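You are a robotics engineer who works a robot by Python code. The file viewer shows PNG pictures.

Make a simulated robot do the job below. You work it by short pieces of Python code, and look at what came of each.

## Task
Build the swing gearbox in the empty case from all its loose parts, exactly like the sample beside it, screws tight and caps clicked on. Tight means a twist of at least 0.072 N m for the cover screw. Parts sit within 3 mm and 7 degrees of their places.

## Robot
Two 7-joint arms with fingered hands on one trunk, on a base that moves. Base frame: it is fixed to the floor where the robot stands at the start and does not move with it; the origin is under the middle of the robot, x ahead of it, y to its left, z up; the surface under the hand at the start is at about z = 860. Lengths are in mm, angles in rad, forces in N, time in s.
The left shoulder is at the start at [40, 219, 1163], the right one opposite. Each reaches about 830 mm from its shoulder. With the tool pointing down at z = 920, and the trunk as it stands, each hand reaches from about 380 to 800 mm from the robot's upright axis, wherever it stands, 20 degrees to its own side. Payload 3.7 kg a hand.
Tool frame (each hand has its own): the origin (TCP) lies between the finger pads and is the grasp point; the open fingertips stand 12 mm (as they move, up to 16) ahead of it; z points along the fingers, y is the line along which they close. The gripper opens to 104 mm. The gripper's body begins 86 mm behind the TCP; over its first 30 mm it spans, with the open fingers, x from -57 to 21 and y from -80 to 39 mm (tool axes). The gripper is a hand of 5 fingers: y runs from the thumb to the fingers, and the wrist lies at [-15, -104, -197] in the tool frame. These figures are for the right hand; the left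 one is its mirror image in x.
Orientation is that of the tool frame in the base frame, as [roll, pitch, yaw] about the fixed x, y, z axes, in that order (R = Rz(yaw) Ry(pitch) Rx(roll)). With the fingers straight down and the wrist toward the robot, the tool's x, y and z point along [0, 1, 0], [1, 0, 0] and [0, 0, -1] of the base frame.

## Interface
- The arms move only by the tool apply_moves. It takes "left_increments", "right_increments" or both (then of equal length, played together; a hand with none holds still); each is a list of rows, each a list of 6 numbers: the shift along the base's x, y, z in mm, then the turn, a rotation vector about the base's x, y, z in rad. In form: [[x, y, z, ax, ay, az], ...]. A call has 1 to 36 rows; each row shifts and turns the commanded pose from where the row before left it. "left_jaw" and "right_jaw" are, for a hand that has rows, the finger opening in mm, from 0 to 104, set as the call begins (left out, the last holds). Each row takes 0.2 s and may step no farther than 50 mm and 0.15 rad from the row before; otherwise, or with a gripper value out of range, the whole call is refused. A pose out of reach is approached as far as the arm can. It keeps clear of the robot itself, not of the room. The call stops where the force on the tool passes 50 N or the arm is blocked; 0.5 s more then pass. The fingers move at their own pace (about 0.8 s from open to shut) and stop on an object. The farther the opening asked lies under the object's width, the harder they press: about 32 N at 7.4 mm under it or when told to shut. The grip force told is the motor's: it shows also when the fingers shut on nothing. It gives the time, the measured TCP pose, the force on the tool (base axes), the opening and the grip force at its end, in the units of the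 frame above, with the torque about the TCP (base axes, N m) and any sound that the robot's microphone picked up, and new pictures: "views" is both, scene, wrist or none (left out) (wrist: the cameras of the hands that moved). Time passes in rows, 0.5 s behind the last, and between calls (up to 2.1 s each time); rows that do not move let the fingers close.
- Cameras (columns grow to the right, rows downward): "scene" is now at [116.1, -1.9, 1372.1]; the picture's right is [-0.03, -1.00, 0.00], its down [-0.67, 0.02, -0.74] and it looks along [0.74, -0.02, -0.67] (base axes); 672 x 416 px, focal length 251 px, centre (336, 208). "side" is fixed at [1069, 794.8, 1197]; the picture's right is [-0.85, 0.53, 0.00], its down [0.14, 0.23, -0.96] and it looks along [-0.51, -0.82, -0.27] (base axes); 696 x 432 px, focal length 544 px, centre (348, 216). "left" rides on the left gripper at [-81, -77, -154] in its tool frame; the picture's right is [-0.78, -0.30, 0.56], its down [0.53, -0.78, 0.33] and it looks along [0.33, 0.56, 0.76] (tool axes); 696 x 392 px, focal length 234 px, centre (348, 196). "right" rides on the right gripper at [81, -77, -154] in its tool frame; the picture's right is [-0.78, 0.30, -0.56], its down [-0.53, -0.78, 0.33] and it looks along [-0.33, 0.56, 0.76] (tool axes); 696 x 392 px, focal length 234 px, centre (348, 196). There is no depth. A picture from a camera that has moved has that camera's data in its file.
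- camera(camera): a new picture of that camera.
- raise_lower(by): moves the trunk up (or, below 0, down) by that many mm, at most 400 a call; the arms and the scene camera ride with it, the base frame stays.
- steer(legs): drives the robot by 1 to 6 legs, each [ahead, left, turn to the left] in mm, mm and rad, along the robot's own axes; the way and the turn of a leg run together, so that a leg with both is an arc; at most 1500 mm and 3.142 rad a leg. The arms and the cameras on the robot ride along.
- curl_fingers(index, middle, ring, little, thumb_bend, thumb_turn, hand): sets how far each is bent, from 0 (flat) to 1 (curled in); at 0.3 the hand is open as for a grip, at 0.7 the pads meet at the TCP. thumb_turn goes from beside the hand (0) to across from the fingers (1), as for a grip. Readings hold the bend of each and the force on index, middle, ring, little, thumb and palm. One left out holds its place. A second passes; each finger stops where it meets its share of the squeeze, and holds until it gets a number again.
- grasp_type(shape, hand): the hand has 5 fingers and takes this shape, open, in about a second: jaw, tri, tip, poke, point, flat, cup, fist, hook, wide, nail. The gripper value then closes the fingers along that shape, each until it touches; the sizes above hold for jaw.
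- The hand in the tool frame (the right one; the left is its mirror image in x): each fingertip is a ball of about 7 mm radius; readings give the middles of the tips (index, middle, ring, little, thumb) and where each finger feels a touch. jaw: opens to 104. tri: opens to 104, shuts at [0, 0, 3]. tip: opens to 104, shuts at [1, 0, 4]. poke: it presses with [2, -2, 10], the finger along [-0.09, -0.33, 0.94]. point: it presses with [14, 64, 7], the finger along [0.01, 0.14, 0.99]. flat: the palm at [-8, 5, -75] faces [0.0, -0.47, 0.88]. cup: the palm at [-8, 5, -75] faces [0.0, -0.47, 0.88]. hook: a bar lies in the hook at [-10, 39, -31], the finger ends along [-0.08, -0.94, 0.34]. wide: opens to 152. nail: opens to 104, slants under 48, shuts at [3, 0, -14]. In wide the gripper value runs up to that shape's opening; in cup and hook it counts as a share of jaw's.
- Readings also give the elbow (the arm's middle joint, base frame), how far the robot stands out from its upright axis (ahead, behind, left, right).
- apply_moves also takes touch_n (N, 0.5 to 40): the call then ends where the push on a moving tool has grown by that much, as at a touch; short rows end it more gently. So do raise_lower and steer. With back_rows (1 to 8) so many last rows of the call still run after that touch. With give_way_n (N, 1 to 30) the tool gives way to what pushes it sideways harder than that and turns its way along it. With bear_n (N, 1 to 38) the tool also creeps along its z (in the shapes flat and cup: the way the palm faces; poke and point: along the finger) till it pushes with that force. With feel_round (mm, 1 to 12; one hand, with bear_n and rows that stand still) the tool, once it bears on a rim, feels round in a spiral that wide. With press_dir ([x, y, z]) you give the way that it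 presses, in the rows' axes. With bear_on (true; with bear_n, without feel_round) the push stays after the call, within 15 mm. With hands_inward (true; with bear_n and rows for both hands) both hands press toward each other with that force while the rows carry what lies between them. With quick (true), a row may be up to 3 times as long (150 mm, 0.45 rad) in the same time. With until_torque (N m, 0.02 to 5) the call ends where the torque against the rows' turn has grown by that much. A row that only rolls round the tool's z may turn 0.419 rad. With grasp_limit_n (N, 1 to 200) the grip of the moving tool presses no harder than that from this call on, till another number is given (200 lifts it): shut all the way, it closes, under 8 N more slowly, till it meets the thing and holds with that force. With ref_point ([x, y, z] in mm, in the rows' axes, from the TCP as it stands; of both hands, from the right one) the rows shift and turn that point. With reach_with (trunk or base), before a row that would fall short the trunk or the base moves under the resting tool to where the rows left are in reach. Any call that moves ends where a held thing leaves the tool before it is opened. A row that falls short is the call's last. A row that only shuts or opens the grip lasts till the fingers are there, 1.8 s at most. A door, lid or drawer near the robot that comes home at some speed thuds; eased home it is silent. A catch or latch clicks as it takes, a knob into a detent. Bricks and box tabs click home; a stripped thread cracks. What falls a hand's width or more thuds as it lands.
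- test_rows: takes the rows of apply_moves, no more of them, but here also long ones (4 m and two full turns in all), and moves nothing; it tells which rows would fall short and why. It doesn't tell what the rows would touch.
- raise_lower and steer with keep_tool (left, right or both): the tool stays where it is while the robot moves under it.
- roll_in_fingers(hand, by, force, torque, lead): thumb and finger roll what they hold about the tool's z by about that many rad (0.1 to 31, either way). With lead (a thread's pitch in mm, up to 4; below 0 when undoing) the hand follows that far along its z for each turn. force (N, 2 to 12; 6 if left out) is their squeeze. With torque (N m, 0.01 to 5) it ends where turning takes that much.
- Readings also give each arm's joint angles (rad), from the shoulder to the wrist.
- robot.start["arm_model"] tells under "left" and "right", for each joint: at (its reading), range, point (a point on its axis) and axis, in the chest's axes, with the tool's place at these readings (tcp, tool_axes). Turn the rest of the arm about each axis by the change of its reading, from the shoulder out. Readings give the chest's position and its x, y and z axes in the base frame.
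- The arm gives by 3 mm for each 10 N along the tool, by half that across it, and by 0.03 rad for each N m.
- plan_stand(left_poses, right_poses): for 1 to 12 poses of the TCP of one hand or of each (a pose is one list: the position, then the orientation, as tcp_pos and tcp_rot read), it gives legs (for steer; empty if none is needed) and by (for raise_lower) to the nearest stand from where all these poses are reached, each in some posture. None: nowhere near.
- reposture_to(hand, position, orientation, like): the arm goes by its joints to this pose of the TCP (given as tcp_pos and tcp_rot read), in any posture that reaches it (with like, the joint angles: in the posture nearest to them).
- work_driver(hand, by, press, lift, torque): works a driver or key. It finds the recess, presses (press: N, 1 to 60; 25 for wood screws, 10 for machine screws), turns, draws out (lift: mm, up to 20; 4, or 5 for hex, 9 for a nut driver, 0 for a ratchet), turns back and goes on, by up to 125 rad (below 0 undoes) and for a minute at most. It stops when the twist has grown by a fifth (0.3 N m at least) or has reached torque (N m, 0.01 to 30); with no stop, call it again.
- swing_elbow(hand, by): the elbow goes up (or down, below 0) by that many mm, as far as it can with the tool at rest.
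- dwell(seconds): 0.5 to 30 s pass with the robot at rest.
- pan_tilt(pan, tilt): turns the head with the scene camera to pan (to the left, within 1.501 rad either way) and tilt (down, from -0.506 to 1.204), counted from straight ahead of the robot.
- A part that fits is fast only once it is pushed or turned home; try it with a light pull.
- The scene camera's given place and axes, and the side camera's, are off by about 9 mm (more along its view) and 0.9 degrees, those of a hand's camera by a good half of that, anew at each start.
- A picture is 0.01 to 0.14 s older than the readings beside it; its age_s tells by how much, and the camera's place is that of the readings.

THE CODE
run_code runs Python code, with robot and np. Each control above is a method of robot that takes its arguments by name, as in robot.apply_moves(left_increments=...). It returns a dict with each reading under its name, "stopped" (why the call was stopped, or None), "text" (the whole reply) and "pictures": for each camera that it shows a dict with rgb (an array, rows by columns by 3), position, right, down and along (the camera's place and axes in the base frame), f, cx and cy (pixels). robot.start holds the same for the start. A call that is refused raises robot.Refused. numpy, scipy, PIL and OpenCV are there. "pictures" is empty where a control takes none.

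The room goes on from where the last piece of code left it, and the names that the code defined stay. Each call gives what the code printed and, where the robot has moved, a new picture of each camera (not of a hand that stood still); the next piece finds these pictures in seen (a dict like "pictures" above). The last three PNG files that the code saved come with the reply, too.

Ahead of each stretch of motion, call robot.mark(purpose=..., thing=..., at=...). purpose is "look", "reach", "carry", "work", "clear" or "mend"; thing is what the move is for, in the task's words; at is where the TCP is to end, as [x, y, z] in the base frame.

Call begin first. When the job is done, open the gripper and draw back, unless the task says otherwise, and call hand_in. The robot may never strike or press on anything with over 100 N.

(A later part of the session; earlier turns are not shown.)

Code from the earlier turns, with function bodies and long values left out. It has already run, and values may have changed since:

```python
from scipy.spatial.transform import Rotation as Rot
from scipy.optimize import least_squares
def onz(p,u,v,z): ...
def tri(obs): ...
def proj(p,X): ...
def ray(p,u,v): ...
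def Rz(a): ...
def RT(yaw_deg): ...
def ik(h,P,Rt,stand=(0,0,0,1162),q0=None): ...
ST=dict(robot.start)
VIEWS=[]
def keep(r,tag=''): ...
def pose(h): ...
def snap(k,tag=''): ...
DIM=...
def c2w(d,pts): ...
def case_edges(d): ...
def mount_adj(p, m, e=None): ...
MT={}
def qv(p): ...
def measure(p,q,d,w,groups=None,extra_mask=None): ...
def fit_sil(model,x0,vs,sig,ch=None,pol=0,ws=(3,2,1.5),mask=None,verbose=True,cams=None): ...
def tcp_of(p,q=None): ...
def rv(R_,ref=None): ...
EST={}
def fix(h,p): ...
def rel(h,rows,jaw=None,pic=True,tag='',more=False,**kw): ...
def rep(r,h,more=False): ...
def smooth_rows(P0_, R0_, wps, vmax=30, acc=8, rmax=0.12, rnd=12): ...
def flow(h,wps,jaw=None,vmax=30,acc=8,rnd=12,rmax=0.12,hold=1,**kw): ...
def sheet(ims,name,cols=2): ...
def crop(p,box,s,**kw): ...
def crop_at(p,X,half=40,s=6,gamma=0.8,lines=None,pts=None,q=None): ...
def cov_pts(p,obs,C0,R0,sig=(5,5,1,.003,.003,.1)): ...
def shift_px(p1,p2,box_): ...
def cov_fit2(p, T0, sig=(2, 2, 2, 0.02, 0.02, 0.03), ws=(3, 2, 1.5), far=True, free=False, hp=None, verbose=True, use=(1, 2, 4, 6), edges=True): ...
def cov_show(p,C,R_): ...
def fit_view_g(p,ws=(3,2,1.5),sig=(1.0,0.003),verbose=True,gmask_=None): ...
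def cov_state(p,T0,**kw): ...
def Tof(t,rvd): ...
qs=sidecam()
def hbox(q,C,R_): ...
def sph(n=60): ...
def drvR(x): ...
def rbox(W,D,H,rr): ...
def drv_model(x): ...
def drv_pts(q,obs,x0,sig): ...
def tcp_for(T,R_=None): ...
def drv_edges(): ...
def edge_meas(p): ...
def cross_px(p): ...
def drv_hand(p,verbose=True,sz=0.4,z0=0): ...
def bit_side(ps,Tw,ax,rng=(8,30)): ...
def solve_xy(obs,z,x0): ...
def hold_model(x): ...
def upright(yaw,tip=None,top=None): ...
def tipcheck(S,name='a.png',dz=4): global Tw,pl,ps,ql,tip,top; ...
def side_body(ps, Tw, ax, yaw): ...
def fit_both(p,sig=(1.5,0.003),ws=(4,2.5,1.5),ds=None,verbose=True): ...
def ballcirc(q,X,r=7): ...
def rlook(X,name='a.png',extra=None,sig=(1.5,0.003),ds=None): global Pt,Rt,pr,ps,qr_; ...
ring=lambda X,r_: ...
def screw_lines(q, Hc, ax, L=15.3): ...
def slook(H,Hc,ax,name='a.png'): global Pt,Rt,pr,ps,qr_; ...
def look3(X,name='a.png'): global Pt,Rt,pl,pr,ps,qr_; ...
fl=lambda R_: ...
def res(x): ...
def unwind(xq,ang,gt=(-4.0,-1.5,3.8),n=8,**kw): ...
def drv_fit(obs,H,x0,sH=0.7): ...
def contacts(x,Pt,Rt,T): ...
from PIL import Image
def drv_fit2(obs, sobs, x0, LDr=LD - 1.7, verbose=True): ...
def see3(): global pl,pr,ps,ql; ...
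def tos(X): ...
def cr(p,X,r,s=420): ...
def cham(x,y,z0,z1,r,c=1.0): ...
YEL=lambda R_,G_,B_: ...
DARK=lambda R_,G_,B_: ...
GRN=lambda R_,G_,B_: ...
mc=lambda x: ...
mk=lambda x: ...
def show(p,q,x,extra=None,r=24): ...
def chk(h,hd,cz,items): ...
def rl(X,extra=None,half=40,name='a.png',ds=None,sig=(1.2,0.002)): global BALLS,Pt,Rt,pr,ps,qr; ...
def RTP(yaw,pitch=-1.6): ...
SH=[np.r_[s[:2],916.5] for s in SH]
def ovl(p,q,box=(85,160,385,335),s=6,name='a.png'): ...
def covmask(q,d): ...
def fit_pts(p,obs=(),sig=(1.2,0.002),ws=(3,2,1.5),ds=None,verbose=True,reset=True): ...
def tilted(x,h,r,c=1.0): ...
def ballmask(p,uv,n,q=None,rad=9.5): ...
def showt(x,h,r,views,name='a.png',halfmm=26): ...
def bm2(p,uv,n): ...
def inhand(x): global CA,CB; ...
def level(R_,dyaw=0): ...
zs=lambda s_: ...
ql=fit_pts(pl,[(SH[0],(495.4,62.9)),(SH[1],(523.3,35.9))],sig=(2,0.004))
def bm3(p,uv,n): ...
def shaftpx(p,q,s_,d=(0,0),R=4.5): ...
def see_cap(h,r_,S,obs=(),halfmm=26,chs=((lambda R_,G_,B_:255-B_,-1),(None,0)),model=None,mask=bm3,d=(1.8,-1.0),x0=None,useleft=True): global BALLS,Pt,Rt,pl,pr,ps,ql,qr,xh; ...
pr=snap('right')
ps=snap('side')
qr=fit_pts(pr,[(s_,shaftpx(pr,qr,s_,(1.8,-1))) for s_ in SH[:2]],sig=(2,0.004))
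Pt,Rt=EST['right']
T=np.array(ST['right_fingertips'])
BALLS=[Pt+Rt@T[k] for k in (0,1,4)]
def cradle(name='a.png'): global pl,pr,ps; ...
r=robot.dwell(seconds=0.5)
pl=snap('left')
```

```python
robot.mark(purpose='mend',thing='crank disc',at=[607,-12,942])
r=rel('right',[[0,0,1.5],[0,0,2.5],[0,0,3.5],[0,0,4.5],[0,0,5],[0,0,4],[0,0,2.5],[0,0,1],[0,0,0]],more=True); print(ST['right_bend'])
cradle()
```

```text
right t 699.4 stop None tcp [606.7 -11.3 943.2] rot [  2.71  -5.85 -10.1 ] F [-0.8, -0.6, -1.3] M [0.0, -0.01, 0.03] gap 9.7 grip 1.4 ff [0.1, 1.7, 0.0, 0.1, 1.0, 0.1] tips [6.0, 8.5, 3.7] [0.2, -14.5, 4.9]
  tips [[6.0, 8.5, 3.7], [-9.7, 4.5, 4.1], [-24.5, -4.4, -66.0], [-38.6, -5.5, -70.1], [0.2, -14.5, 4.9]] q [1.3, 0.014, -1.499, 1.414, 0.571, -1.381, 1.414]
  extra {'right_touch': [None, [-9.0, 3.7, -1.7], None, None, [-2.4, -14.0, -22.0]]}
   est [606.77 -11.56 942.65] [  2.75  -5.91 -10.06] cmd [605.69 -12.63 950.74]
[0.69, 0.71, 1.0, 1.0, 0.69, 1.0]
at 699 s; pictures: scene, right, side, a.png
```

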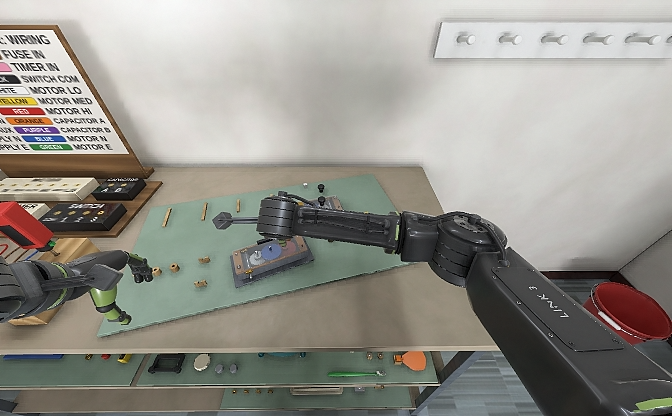

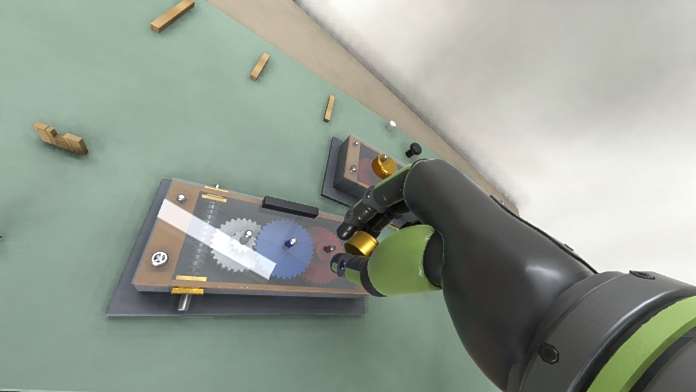

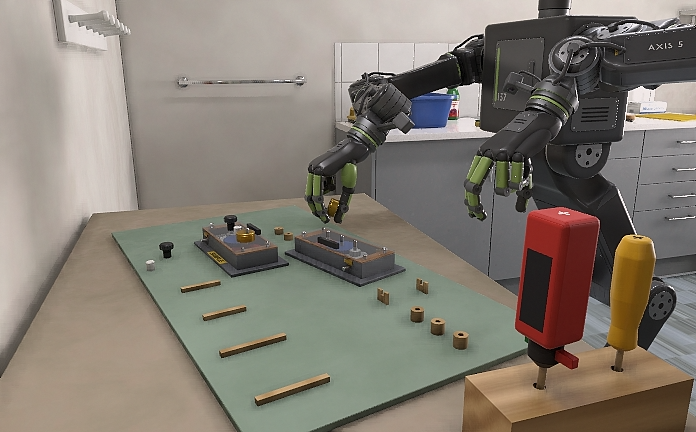

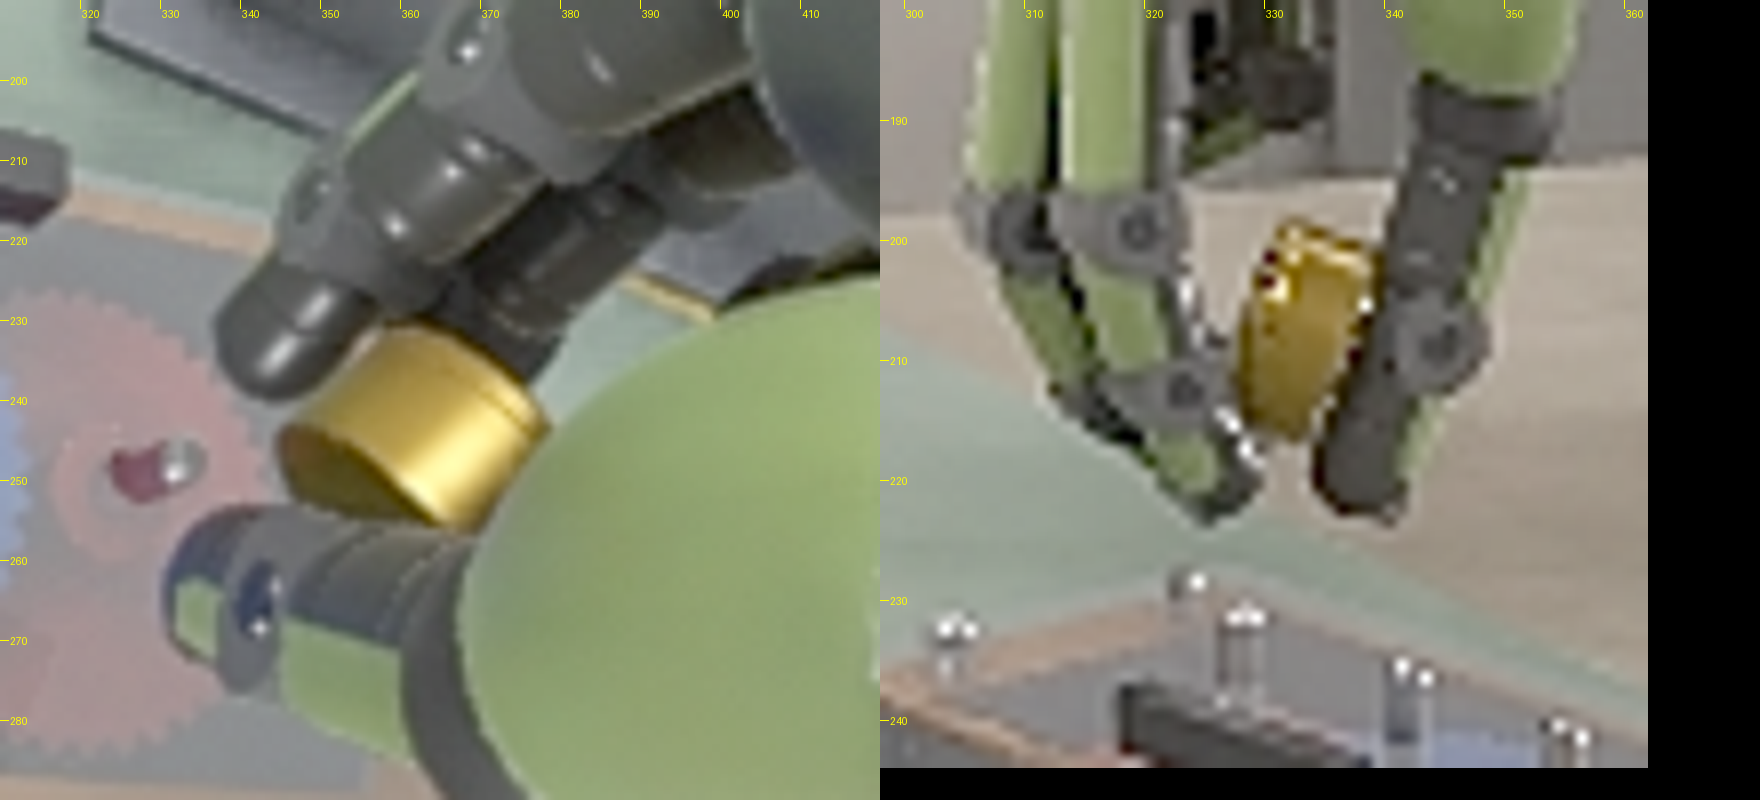

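```python
DIM0=dict(DIM)
pr=snap('right'); ps=snap('side'); pl=snap('left')
qr=mount_adj(pr,MT['right'],np.zeros(6)); Pt,Rt=tcp_of(pr,qr); print(Pt,rv(Rt))
T=np.array(ST['right_fingertips']); BALLS=[Pt+Rt@T[k] for k in (0,1,4)]
def free(x,h=14.8,r=15.8):
    R_=Rot.from_rotvec([x[3],x[4],0]).as_matrix(); return (cham(0,0,0,h,r,0.9)-[0,0,h/2])@R_.T+x[:3]
c0=tri([(qr,362,243),(qs,333.5,207.5)]); print(c0)
best=None
for ay in (1.1,1.3):
  for ax in (-0.3,0,0.3):
    x=fit_sil(free,np.r_[c0[0],ax,ay],[pr,ps],[4,4,4,.3,.3],ch=YEL,pol=-1,cams=[qr,qs],ws=(4,3,2,1.5),mask=lambda p,uv,n:(n[:,1]>0.3)&(n[:,0]>-0.3) if p['cam']=='right' else (n[:,0]>0.7),verbose=True)
R_=Rot.from_rotvec([x[3],x[4],0]).as_matrix(); print('axis',R_[:,2],'in tool',Rt.T@R_[:,2],Rt.T@(x[:3]-Pt))
showt(np.r_[x[:3]-7.4*R_[:,2],x[3:]],14.8,15.8,[(pr,qr),(ps,qs)],halfmm=32)
q=qv(VIEWS[427]); print('mat edge',[onz(q,u,v,870).round(0) for u,v in ((0,55),(200,215),(330,318),(420,390))])
```

```text
[606.84 -11.82 942.11] [  2.78  -5.97 -10.02]
(array([602.34, -11.52, 960.01]), [[-1.5, 1.0], [-0.6, -0.5]])
[602.37  -8.93 959.91  -0.28   1.1 ] n 41 med px 0.43
[601.78  -0.82 961.34   0.07   1.16] n 53 med px 0.33
[601.76  -3.43 961.36   0.16   1.14] n 55 med px 0.25
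[600.87  -8.56 959.9   -0.31   1.3 ] n 38 med px 0.43
[599.06 -10.76 959.59   0.43   1.23] n 55 med px 0.26
[601.77  -3.43 961.35   0.16   1.14] n 55 med px 0.25
axis [ 0.9  -0.13  0.41] in tool [ 0.05  0.95 -0.31] [  8.48  -4.53 -19.34]
mat edge [array([496.,  50., 870.]), array([500., -78., 870.]), array([ 503., -197.,  870.]), array([ 506., -307.,  870.])]
at 699 s; pictures: a.png
```

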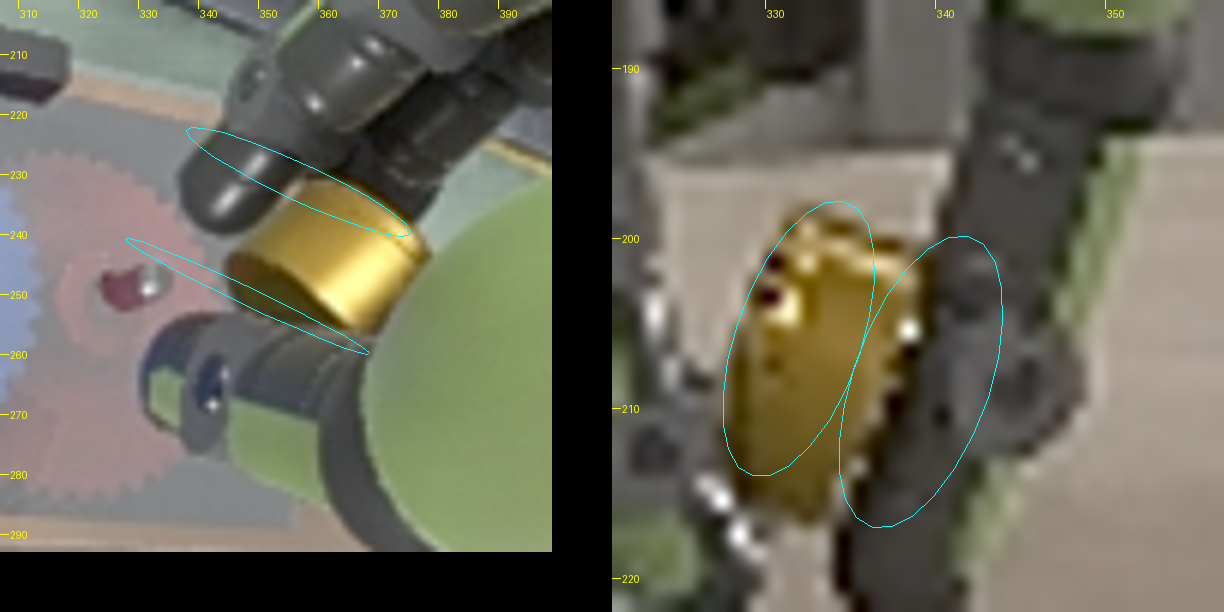

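```python
def rims(x,h=14.8,r=15.8):
    R_=Rot.from_rotvec([x[3],x[4],0]).as_matrix(); t=np.linspace(0,2*np.pi,361); c=np.c_[np.cos(t),np.sin(t),0*t]
    return (c*r+[0,0,-h/2])@R_.T+x[:3],(c*(r-.3)+[0,0,h/2-0.4])@R_.T+x[:3]
ob_b=np.array([(344.7,245),(347,242.9),(355,246.3),(362,252),(347,250),(352,252.6)]); ob_t=np.array([(357.5,231.2),(362,230.4),(368,233),(375,239),(378.3,243.3)])
ob_st=np.array([(331.8,198.7),(328.6,203.5),(327.8,208)]); ob_sb=np.array([(332.3,216.8),(338.8,201.3)])
def res(x):
    b,t=rims(x); d=lambda q,C,O: np.linalg.norm(proj(q,C)[None]-O[:,None],axis=2).min(1)
    return np.r_[d(qr,b,ob_b),d(qr,t,ob_t),d(qs,t,ob_st),d(qs,b,ob_sb)]
sol=[]
for y0 in (-12,-20,-26):
    for ax in (-0.5,0,0.5):
        o=least_squares(res,[601,y0,958,ax,1.25],x_scale=[1,1,1,.05,.05],diff_step=None,loss='soft_l1'); sol.append((o.cost,o.x))
sol.sort(key=lambda s:s[0]); x=sol[0][1]; print([round(s[0],2) for s in sol],x)
R_=Rot.from_rotvec([x[3],x[4],0]).as_matrix(); print('axis',R_[:,2].round(2),'in tool',(Rt.T@R_[:,2]).round(2),Rt.T@(x[:3]-Pt))
showt(np.r_[x[:3]-7.4*R_[:,2],x[3:]],14.8,15.8,[(pr,qr),(ps,qs)],halfmm=32)
```

```text
[np.float64(3.12), np.float64(3.12), np.float64(3.13), np.float64(3.14), np.float64(3.14), np.float64(5.15), np.float64(5.32), np.float64(5.63), np.float64(14.62)] [600.31 -19.86 956.05   0.62   0.99]
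axis [ 0.78 -0.49  0.39] in tool [-0.33  0.89 -0.33] [ -8.23  -3.59 -14.87]
at 699 s; pictures: a.png
```

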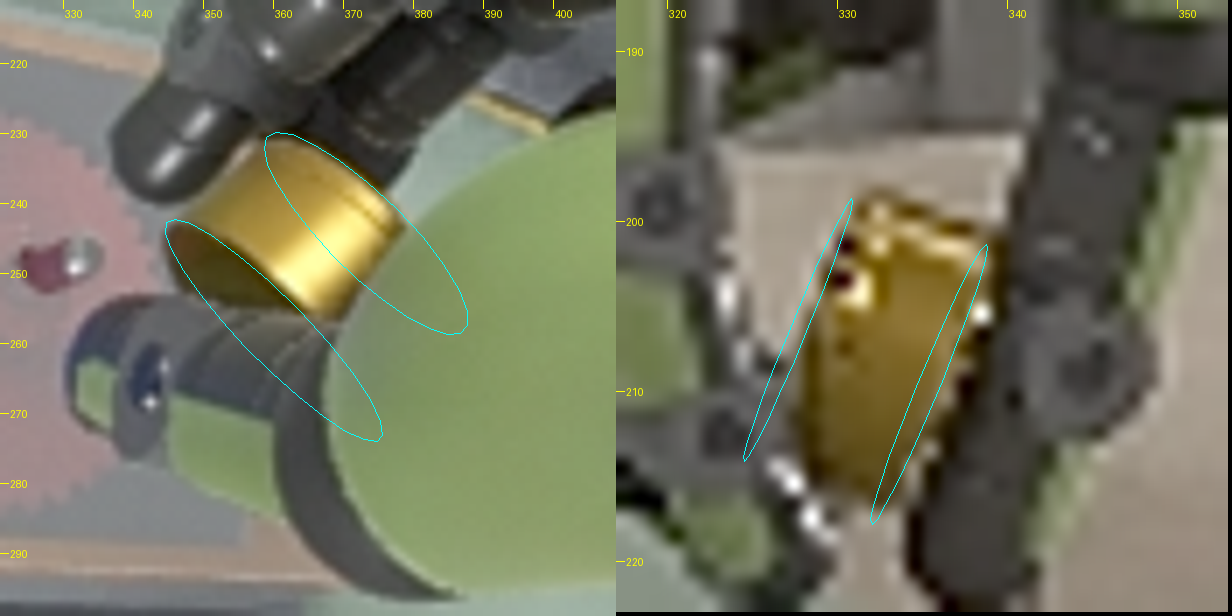

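```python
EST['right']=pose('right'); P0,R0=EST['right']
RD2=Rot.from_rotvec(np.radians(-24)*np.array([0.40,0.917,0])).as_matrix()@R0
TT=np.array([[0,-21,11.5],[0,-14,12.5],[0,-22,5],[5,-18,10]])
low=lambda R_: (TT@R_.T)[:,2].min()
Pa=np.array([570,-150,870.4+9-low(R0)]); Pb=np.array([572,-152,870.4+3.0-low(RD2)]); print(Pa,Pb,rv(RD2))
wps=[(np.array([585,-100,938.]),R0),(Pa,R0),(Pb,RD2)]
rows=smooth_rows(P0,R0,wps,16,3,0.06,14)
t=robot.test_rows(right_increments=rows); print(len(rows),t['text'][:400]); print((P0+np.cumsum(np.array(rows)[:,:3],0)).round(0)[::2])
```

```text
[ 570.   -150.    893.18] [ 572.  -152.   893.6] [ -4.96 -28.62  -8.97]
22 every row is in reach
right fingertips at the last pose, as now bent (base frame): [[583.0, -148.0, 893.0], [576.0, -163.0, 892.0], [534.0, -169.0, 950.0], [528.0, -181.0, 953.0], [562.0, -151.0, 881.0]]
[[ 606.  -14.  943.]
 [ 603.  -28.  942.]
 [ 596.  -53.  941.]
 [ 589.  -84.  939.]
 [ 582. -110.  929.]
 [ 575. -132.  909.]
 [ 570. -149.  894.]
 [ 571. -151.  893.]
 [ 571. -151.  893.]
 [ 572. -152.  894.]
 [ 572. -152.  894.]]
at 699 s; pictures: scene, side
```

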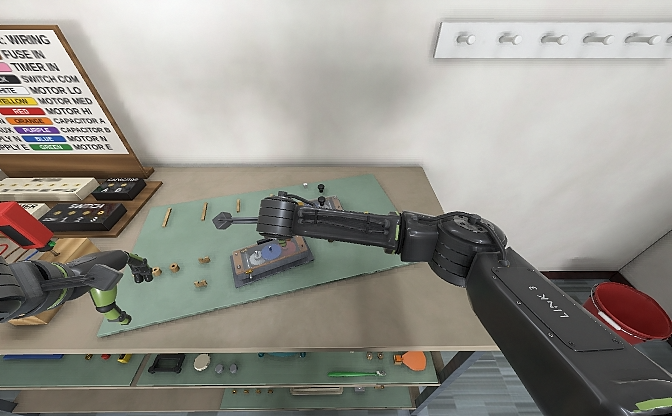

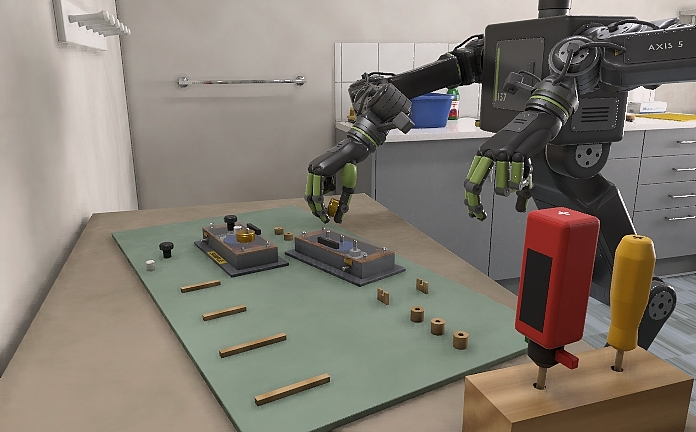

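```python
Pa[:2]=[566,-168]; Pb[:2]=[568,-170]
wps=[(np.array([585,-105,938.]),R0),(Pa,R0),(Pb,RD2)]
robot.mark(purpose='mend',thing='crank disc',at=[float(v) for v in Pb])
r=flow('right',wps,vmax=17,acc=3,rmax=0.07,rnd=14,more=True); print(ST['right_bend'])
cradle()
```

```text
rows 23
right t 700.3 stop stopped in row 3 (right hand): the held thing left the tool; the commanded pose is now the measured one tcp [607.8 -13.  942.1] rot [ 2.72 -5.85 -9.99] F [0.3, 0.0, 0.6] M [0.0, 0.01, 0.01] gap 8.2 grip 0.1 ff [0.0, 0.0, 0.0, 0.1, 0.1, 0.0] tips [6.0, 8.5, 3.7] [0.0, -13.5, 2.7]
  tips [[6.0, 8.5, 3.7], [-11.4, 8.9, 3.7], [-24.5, -4.4, -66.0], [-36.5, -5.9, -70.0], [0.0, -13.5, 2.7]] q [1.299, 0.019, -1.496, 1.415, 0.571, -1.379, 1.408]
  extra {'stopped in row 3 (right hand)': 'the held thing left the tool; the commanded pose is now the measured one'}
   est [607.97 -13.77 941.93] [  2.72  -5.86 -10.02] cmd [ 568.  -170.   893.6]
[0.69, 0.68, 1.0, 1.0, 0.66, 1.0]
at 701 s; pictures: scene, side, a.png
```

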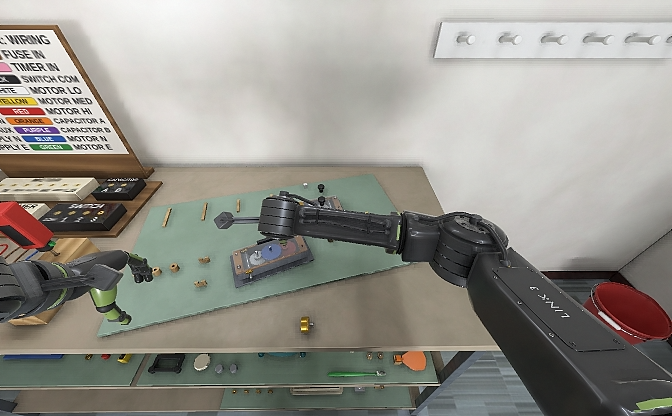

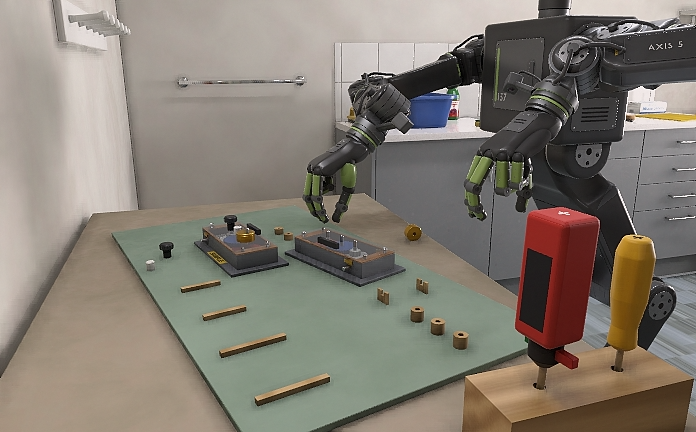

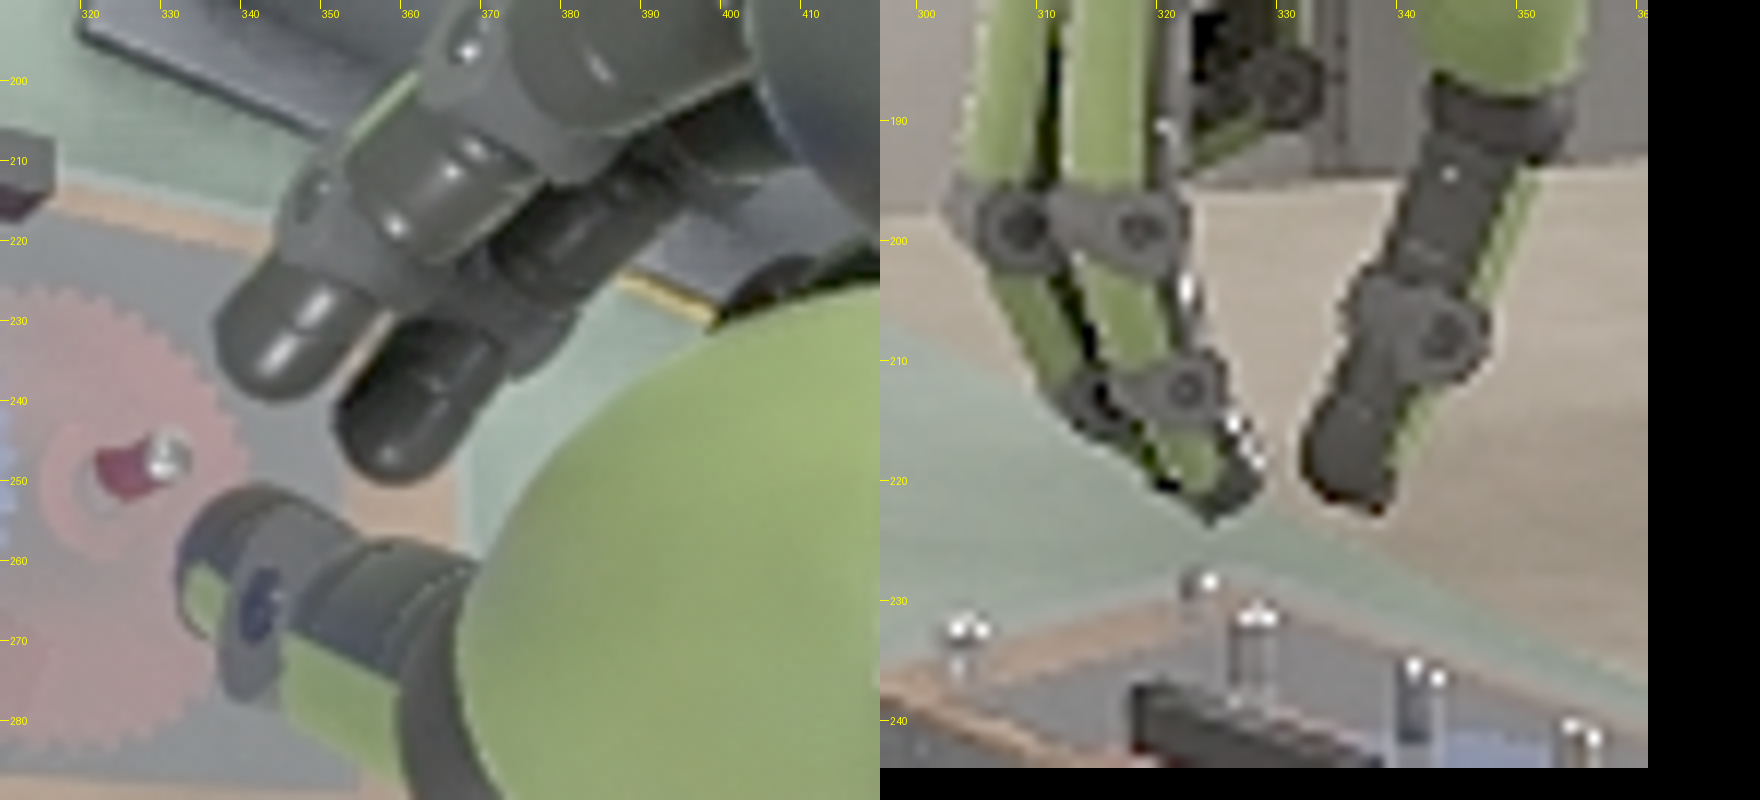

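```python
p1=snap('scene'); ps=snap('side'); pr=snap('right'); pl=snap('left')
sheet([crop(p1,(256,285,356,375),8,gamma=0.8),crop(seen['scene'],(256,285,356,375),8,gamma=0.8),crop(ps,(380,205,470,275),8,gamma=0.8),crop(seen['side'],(380,205,470,275),8,gamma=0.8)],'a.png',2)
Image.fromarray(np.asarray(pl['rgb'])).save('b.png'); Image.fromarray(np.asarray(pr['rgb'])).save('c.png')
```

```text
at 701 s; pictures: a.png, b.png, c.png
```

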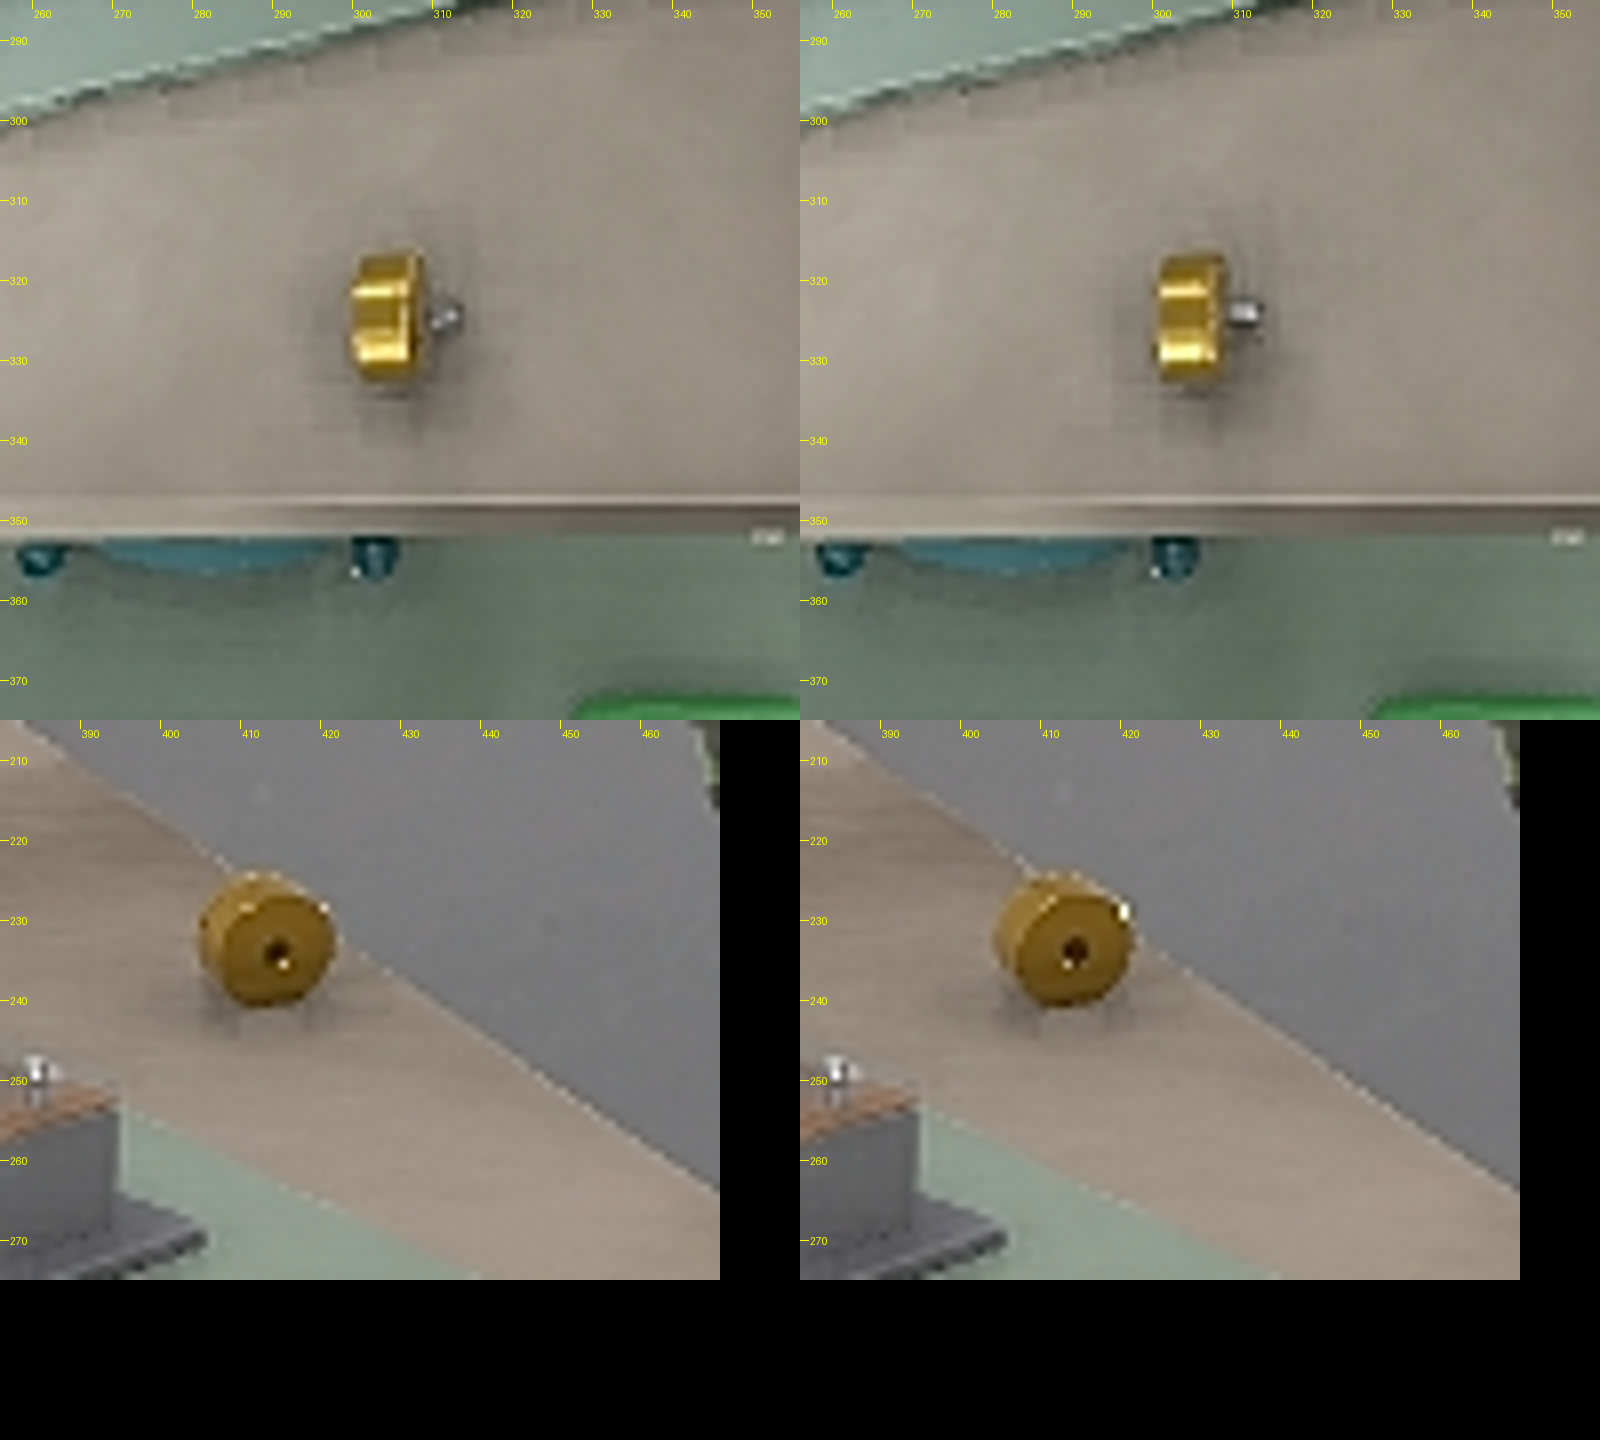

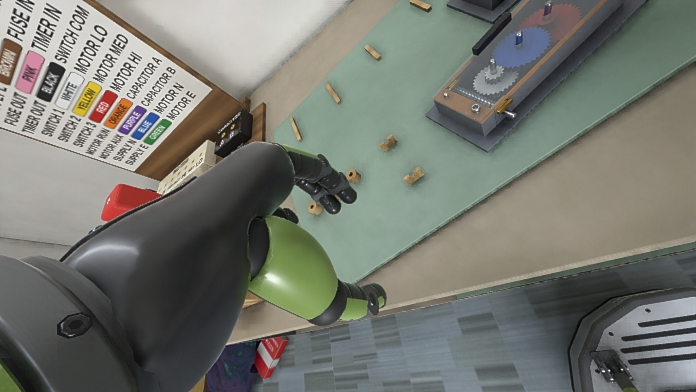

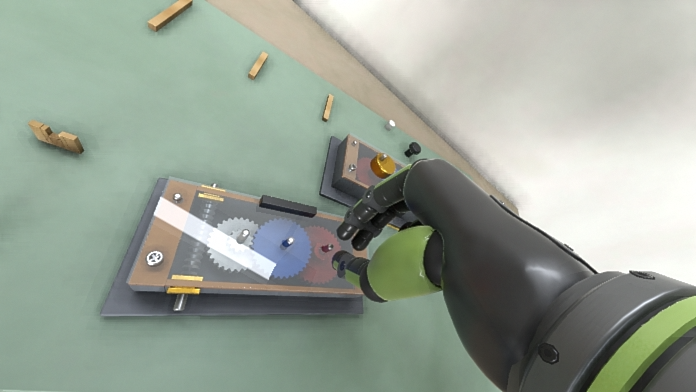

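```python
print([k for k in MT], [ (k,globals()[k]) for k in ('ZM','ZT') if k in globals()])
try: qc=qv(p1)
except Exception as e: qc=p1; print('scene raw',e)
# local correction of the scene camera from known points
for nm,X,uv in (('holder1',[628,-141,881],(330.5,238)),('holder2',[628,-186,881],(345,235.5))): print(nm,proj(qc,np.array(X,float)),uv)
print(tri([(qc,303.7,324.6),(qs,413.1,232.4)]))
for z in (876,880,884): print(z,onz(qs,413.1,232.4,z),onz(qc,303.7,324.6,z))
# new case pose from the side and left (neither has moved)
def fit_case(views,d0):
    d=dict(d0)
    for w in (5,3,2,1.5):
        M=[measure(p,q,d,w,['base','vert'],covmask(q,d)) for p,q in views]; P_=case_edges(d)[0]
        def res(x):
            dd=dict(d,cx=x[0],cy=x[1],th=x[2]); W=c2w(dd,P_); r=np.concatenate([((proj(q,W[I])-uv)*nr).sum(1) for (p,q),(I,uv,nr) in zip(views,M)])/0.4
            return np.sign(r)*np.sqrt(2*np.log1p(r**2/2/(w/1.5)**2))
        o=least_squares(res,[d['cx'],d['cy'],d['th']],x_scale=[1,1,.01]); d.update(cx=o.x[0],cy=o.x[1],th=o.x[2])
    print(o.x[:2],np.degrees(o.x[2]),[len(m[0]) for m in M],np.median(abs(o.fun))*0.4); return d
qL0=ql
d_old=fit_case([(VIEWS[426],qs),(VIEWS[439],qv(VIEWS[439]))],DIM0)
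d_new=fit_case([(ps,qs),(pl,qv(VIEWS[439]))],dict(DIM0,cx=DIM0['cx']+5))
print(shift_px(VIEWS[439],pl,(440,0,500,30)))
```

```text
['scene', 'side', 'left', 'right'] [('ZM', np.float64(870.371176023106))]
holder1 [[329.8  236.19]] (330.5, 238)
holder2 [[344.85 233.16]] (345, 235.5)
(array([404.34, -28.42, 875.39]), [[0.6, -1.1], [1.1, 0.4]])
876 [405.78 -30.34 876.  ] [402.07 -26.8  876.  ]
880 [413.95 -20.21 880.  ] [400.29 -26.84 880.  ]
884 [422.12 -10.08 884.  ] [398.51 -26.89 884.  ]
[602.25  28.11] 8.29375604257626 [69, 58] 0.2432916519094268
[606.56  27.91] 9.48138249254194 [70, 58] 0.25423717726903855
[-0.91 -0.25]
at 701 s; pictures: none, as the robot has not moved
```

```python
DIM.update(cx=DIM0['cx']+d_new['cx']-d_old['cx'],cy=DIM0['cy']+d_new['cy']-d_old['cy'],th=DIM0['th']+d_new['th']-d_old['th'])
SH=[np.r_[c2w(DIM,np.array([[0,DIM[k],0]]))[0][:2],917.2] for k in ('r1','r2','r3')]; print(SH)
a_,b_=onz(qc,300.6,317.5,876),onz(qc,300.2,332,876); d=a_-b_; print('roll dir',np.degrees(np.arctan2(d[1],d[0])))
CS=np.array([404.,-28,876]); az=75; u_=np.array([np.cos(np.radians(az)),np.sin(np.radians(az)),0]); s_=np.array([u_[1],-u_[0],0])
RK=RT(az-90); IDX=np.array([9,22,4.])
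Pst=CS-u_*24-s_*2+[0,0,12.5]-RK@IDX; print(Pst)
EST['right']=pose('right'); P0,R0=EST['right']
wps=[(P0+[-30,-8,14],None),(Pst+[15,0,62],RK),(Pst+[0,0,28],RK)]
rows=smooth_rows(P0,R0,wps,30,8,0.1,20)
ext=[[0,0,-28,0,0,0],list(u_*28+[0,0,5])+[0,0,0],list(s_*22+u_*10+[0,0,-22])+[0,0,0]]
t=robot.test_rows(right_increments=rows+ext); print(len(rows),t['text'][:500])
print(ik('right',Pst,RK,stand=(50.6,-0.7,-13.4,1210),q0=ST['right_joint angles']))
```

```text
[array([600.06,  59.42, 917.2 ]), array([605.69,  24.81, 917.2 ]), array([611.63, -11.75, 917.2 ])]
roll dir -10.62092163421517
[372.28 -53.66 892.5 ]
12 every row is in reach
right fingertips at the last pose, as now bent (base frame): [[413.0, -20.0, 872.0], [408.0, -36.0, 872.0], [392.0, -46.0, 942.0], [387.0, -58.0, 946.0], [390.0, -20.0, 873.0]]
(np.float64(0.0005425234411877156), array([ 1.09,  0.21, -1.66,  2.18,  0.46, -1.92,  1.84]))
at 701 s; pictures: scene, side
```

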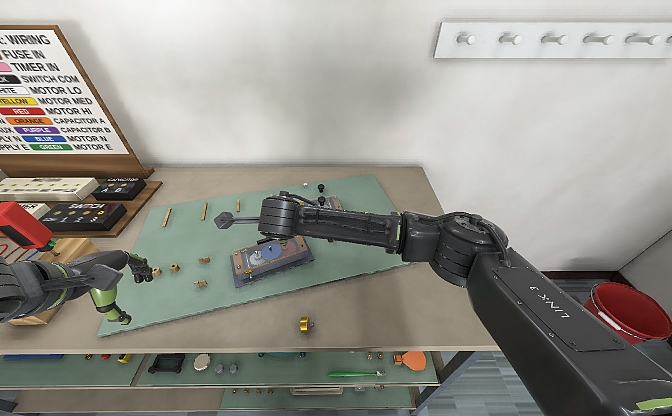

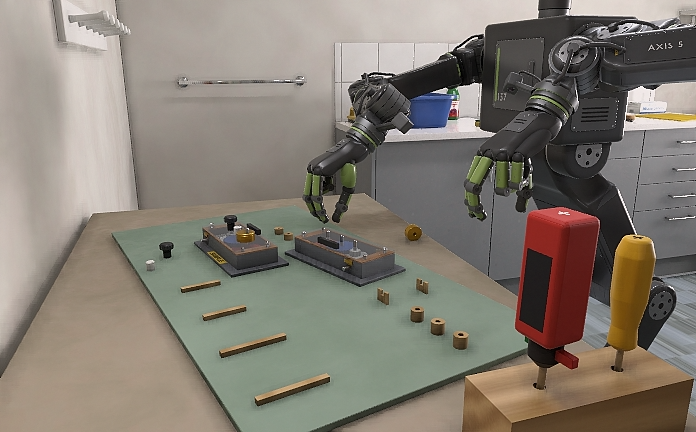

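```python
robot.mark(purpose='mend',thing='crank disc',at=[float(v) for v in Pst+[0,0,28]])
r=flow('right',wps,jaw=30,vmax=30,acc=8,rnd=20,grasp_limit_n=10,more=True)
pr=snap('right'); ps=snap('side'); p1=snap('scene')
qr=fit_pts(pr); Pt,Rt=tcp_of(pr); print(Pt,rv(Rt))
sheet([crop_at(pr,CS,45,8,q=qr,gamma=0.7,pts=proj(qr,CS[None])),crop_at(ps,CS,30,12,q=qs,gamma=0.7,pts=proj(qs,CS[None]))],'a.png',2)
```

```text
rows 13
right t 703.8 stop None tcp [370.2 -54.2 921.5] rot [ -0.09  -0.25 -14.83] F [0.1, 0.2, 0.0] M [-0.02, 0.03, 0.01] gap 31.0 grip 0.1 ff [0.1, 0.0, 0.0, 0.0, 0.0, 0.0] tips [9.5, 21.5, 4.4] [-0.2, -23.1, 3.9]
  tips [[9.5, 21.5, 4.4], [-9.1, 22.2, 3.2], [-25.9, -7.4, -55.3], [-36.1, -9.2, -60.6], [-0.2, -23.1, 3.9]] q [1.374, 0.168, -1.792, 2.246, 0.702, -1.843, 2.082]
   est [370.98 -54.15 921.13] [ -0.05  -0.15 -14.98] cmd [372.28 -53.66 920.5 ]
view 477 n [53, 48] med 0.35 pts [] e [-1.23  0.44 -0.52] [-1.28 -1.32  0.69]
[369.06 -54.48 921.28] [ -0.14  -0.34 -15.06]
at 704 s; pictures: scene, right, side, a.png
```

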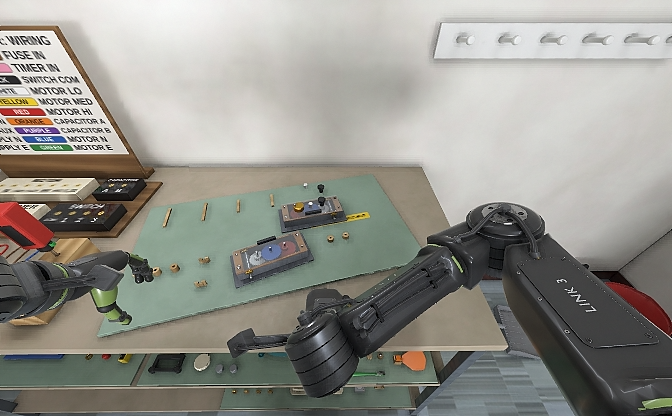

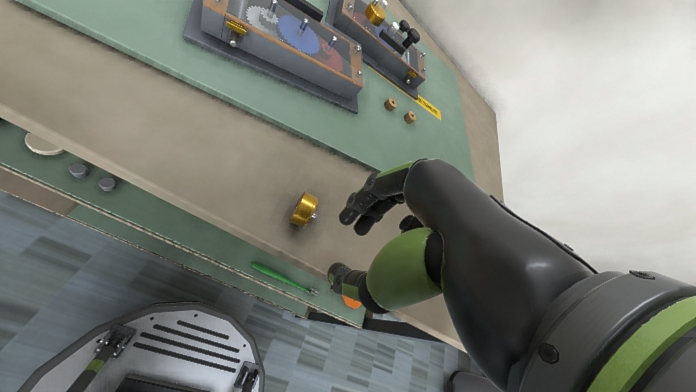

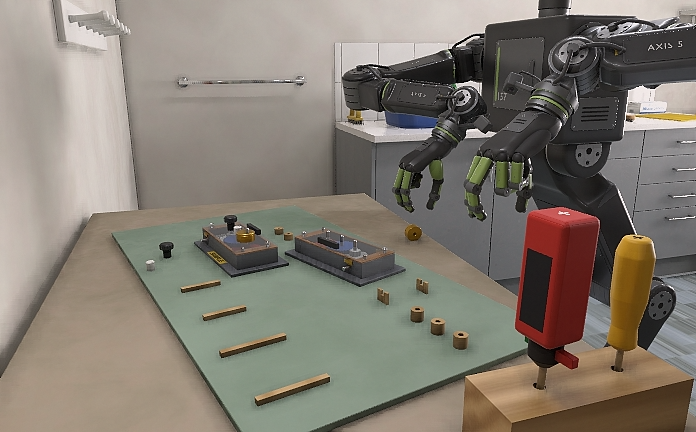

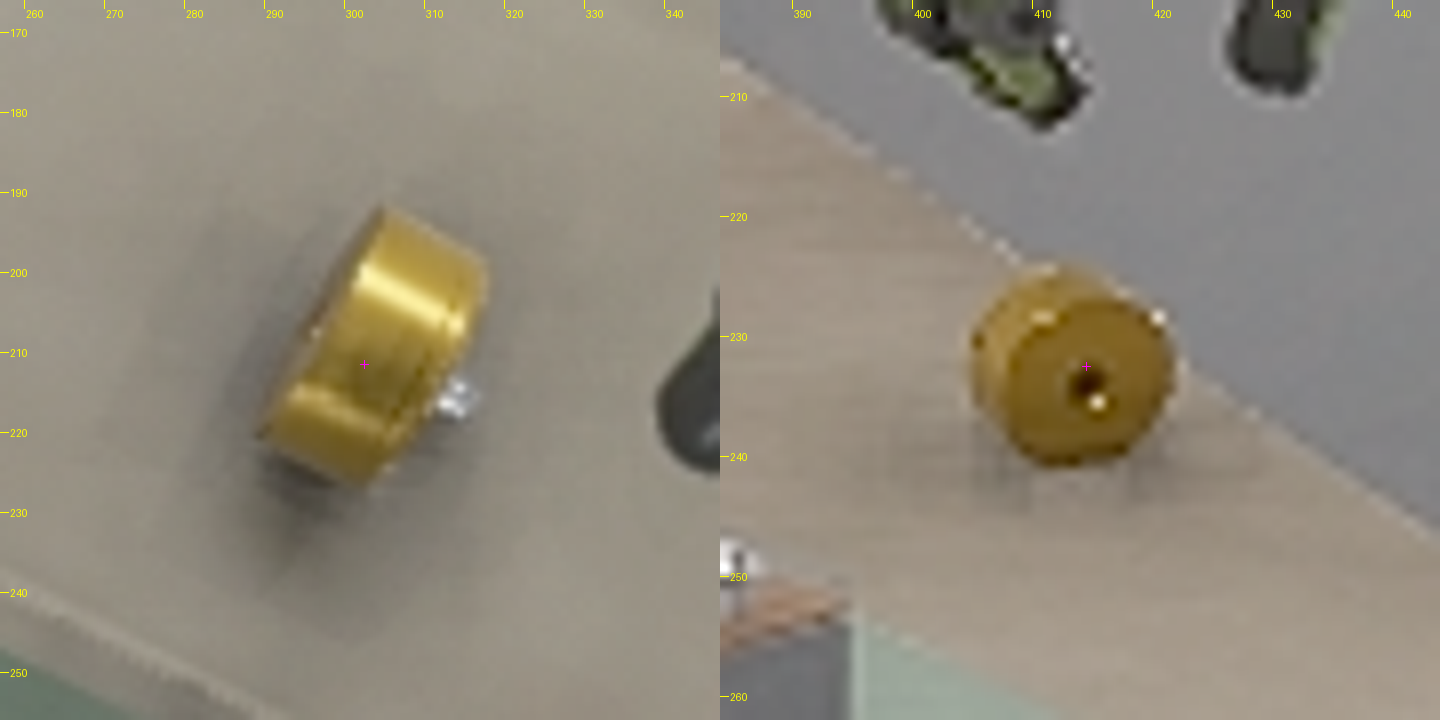

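```python
def standing(x,h=14.8,r=15.8):
    R_=Rz(x[3])@Rot.from_rotvec([0,-(np.pi/2+x[4]),0]).as_matrix(); return (cham(0,0,0,h,r,0.9)-[0,0,h/2])@R_.T+x[:3]
c0=tri([(qr,303.7,209.5),(qs,413.1,232.4)]); print(c0)
xs_=fit_sil(standing,np.r_[c0[0],np.radians(77),0],[pr,ps],[3,3,3,.2,.05],ch=YEL,pol=-1,cams=[qr,qs],ws=(3,2,1.5),mask=lambda p,uv,n:(n[:,1]>0.6)&(p['cam']=='side'))
print(np.degrees(xs_[3:]))
sheet([crop_at(p,xs_[:3],h_,360//h_,q=q,gamma=0.7,pts=proj(q,standing(xs_)[::3])) for p,q,h_ in ((pr,qr,30),(ps,qs,18))],'a.png',2)
# table edge height from two views
pin=onz(qr,314.3,216,xs_[2]-10); print('pin',pin-xs_[:3], onz(qr,314.3,216,xs_[2]-6)-xs_[:3])
E1=[ray(qs,u,v) for u,v in ((390,208.7),(470,263.7))]; 
for z in (858,860,862,864):
    a_=[onz(qs,u,v,z) for u,v in ((390,208.7),(470,263.7))]; b_=[onz(qr,u,v,z) for u,v in ((262,241),(290,255.5))]
    print(z,[round(float(np.dot([0.97,-0.243],p_[:2])),1) for p_ in a_+b_])
```

```text
(array([406.52, -28.99, 876.3 ]), [[0.3, -0.2], [0.1, 0.1]])
[406.62 -28.95 875.07   1.3   -0.1 ] n 78 med px 0.27
[74.46 -5.95]
pin [  1.13 -16.71 -10.  ] [ -0.54 -14.97  -6.  ]
858 [348.5, 358.2, 361.5, 361.2]
860 [351.4, 361.0, 360.9, 360.6]
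862 [354.3, 363.8, 360.4, 360.1]
864 [357.2, 366.7, 359.8, 359.5]
at 704 s; pictures: a.png
```

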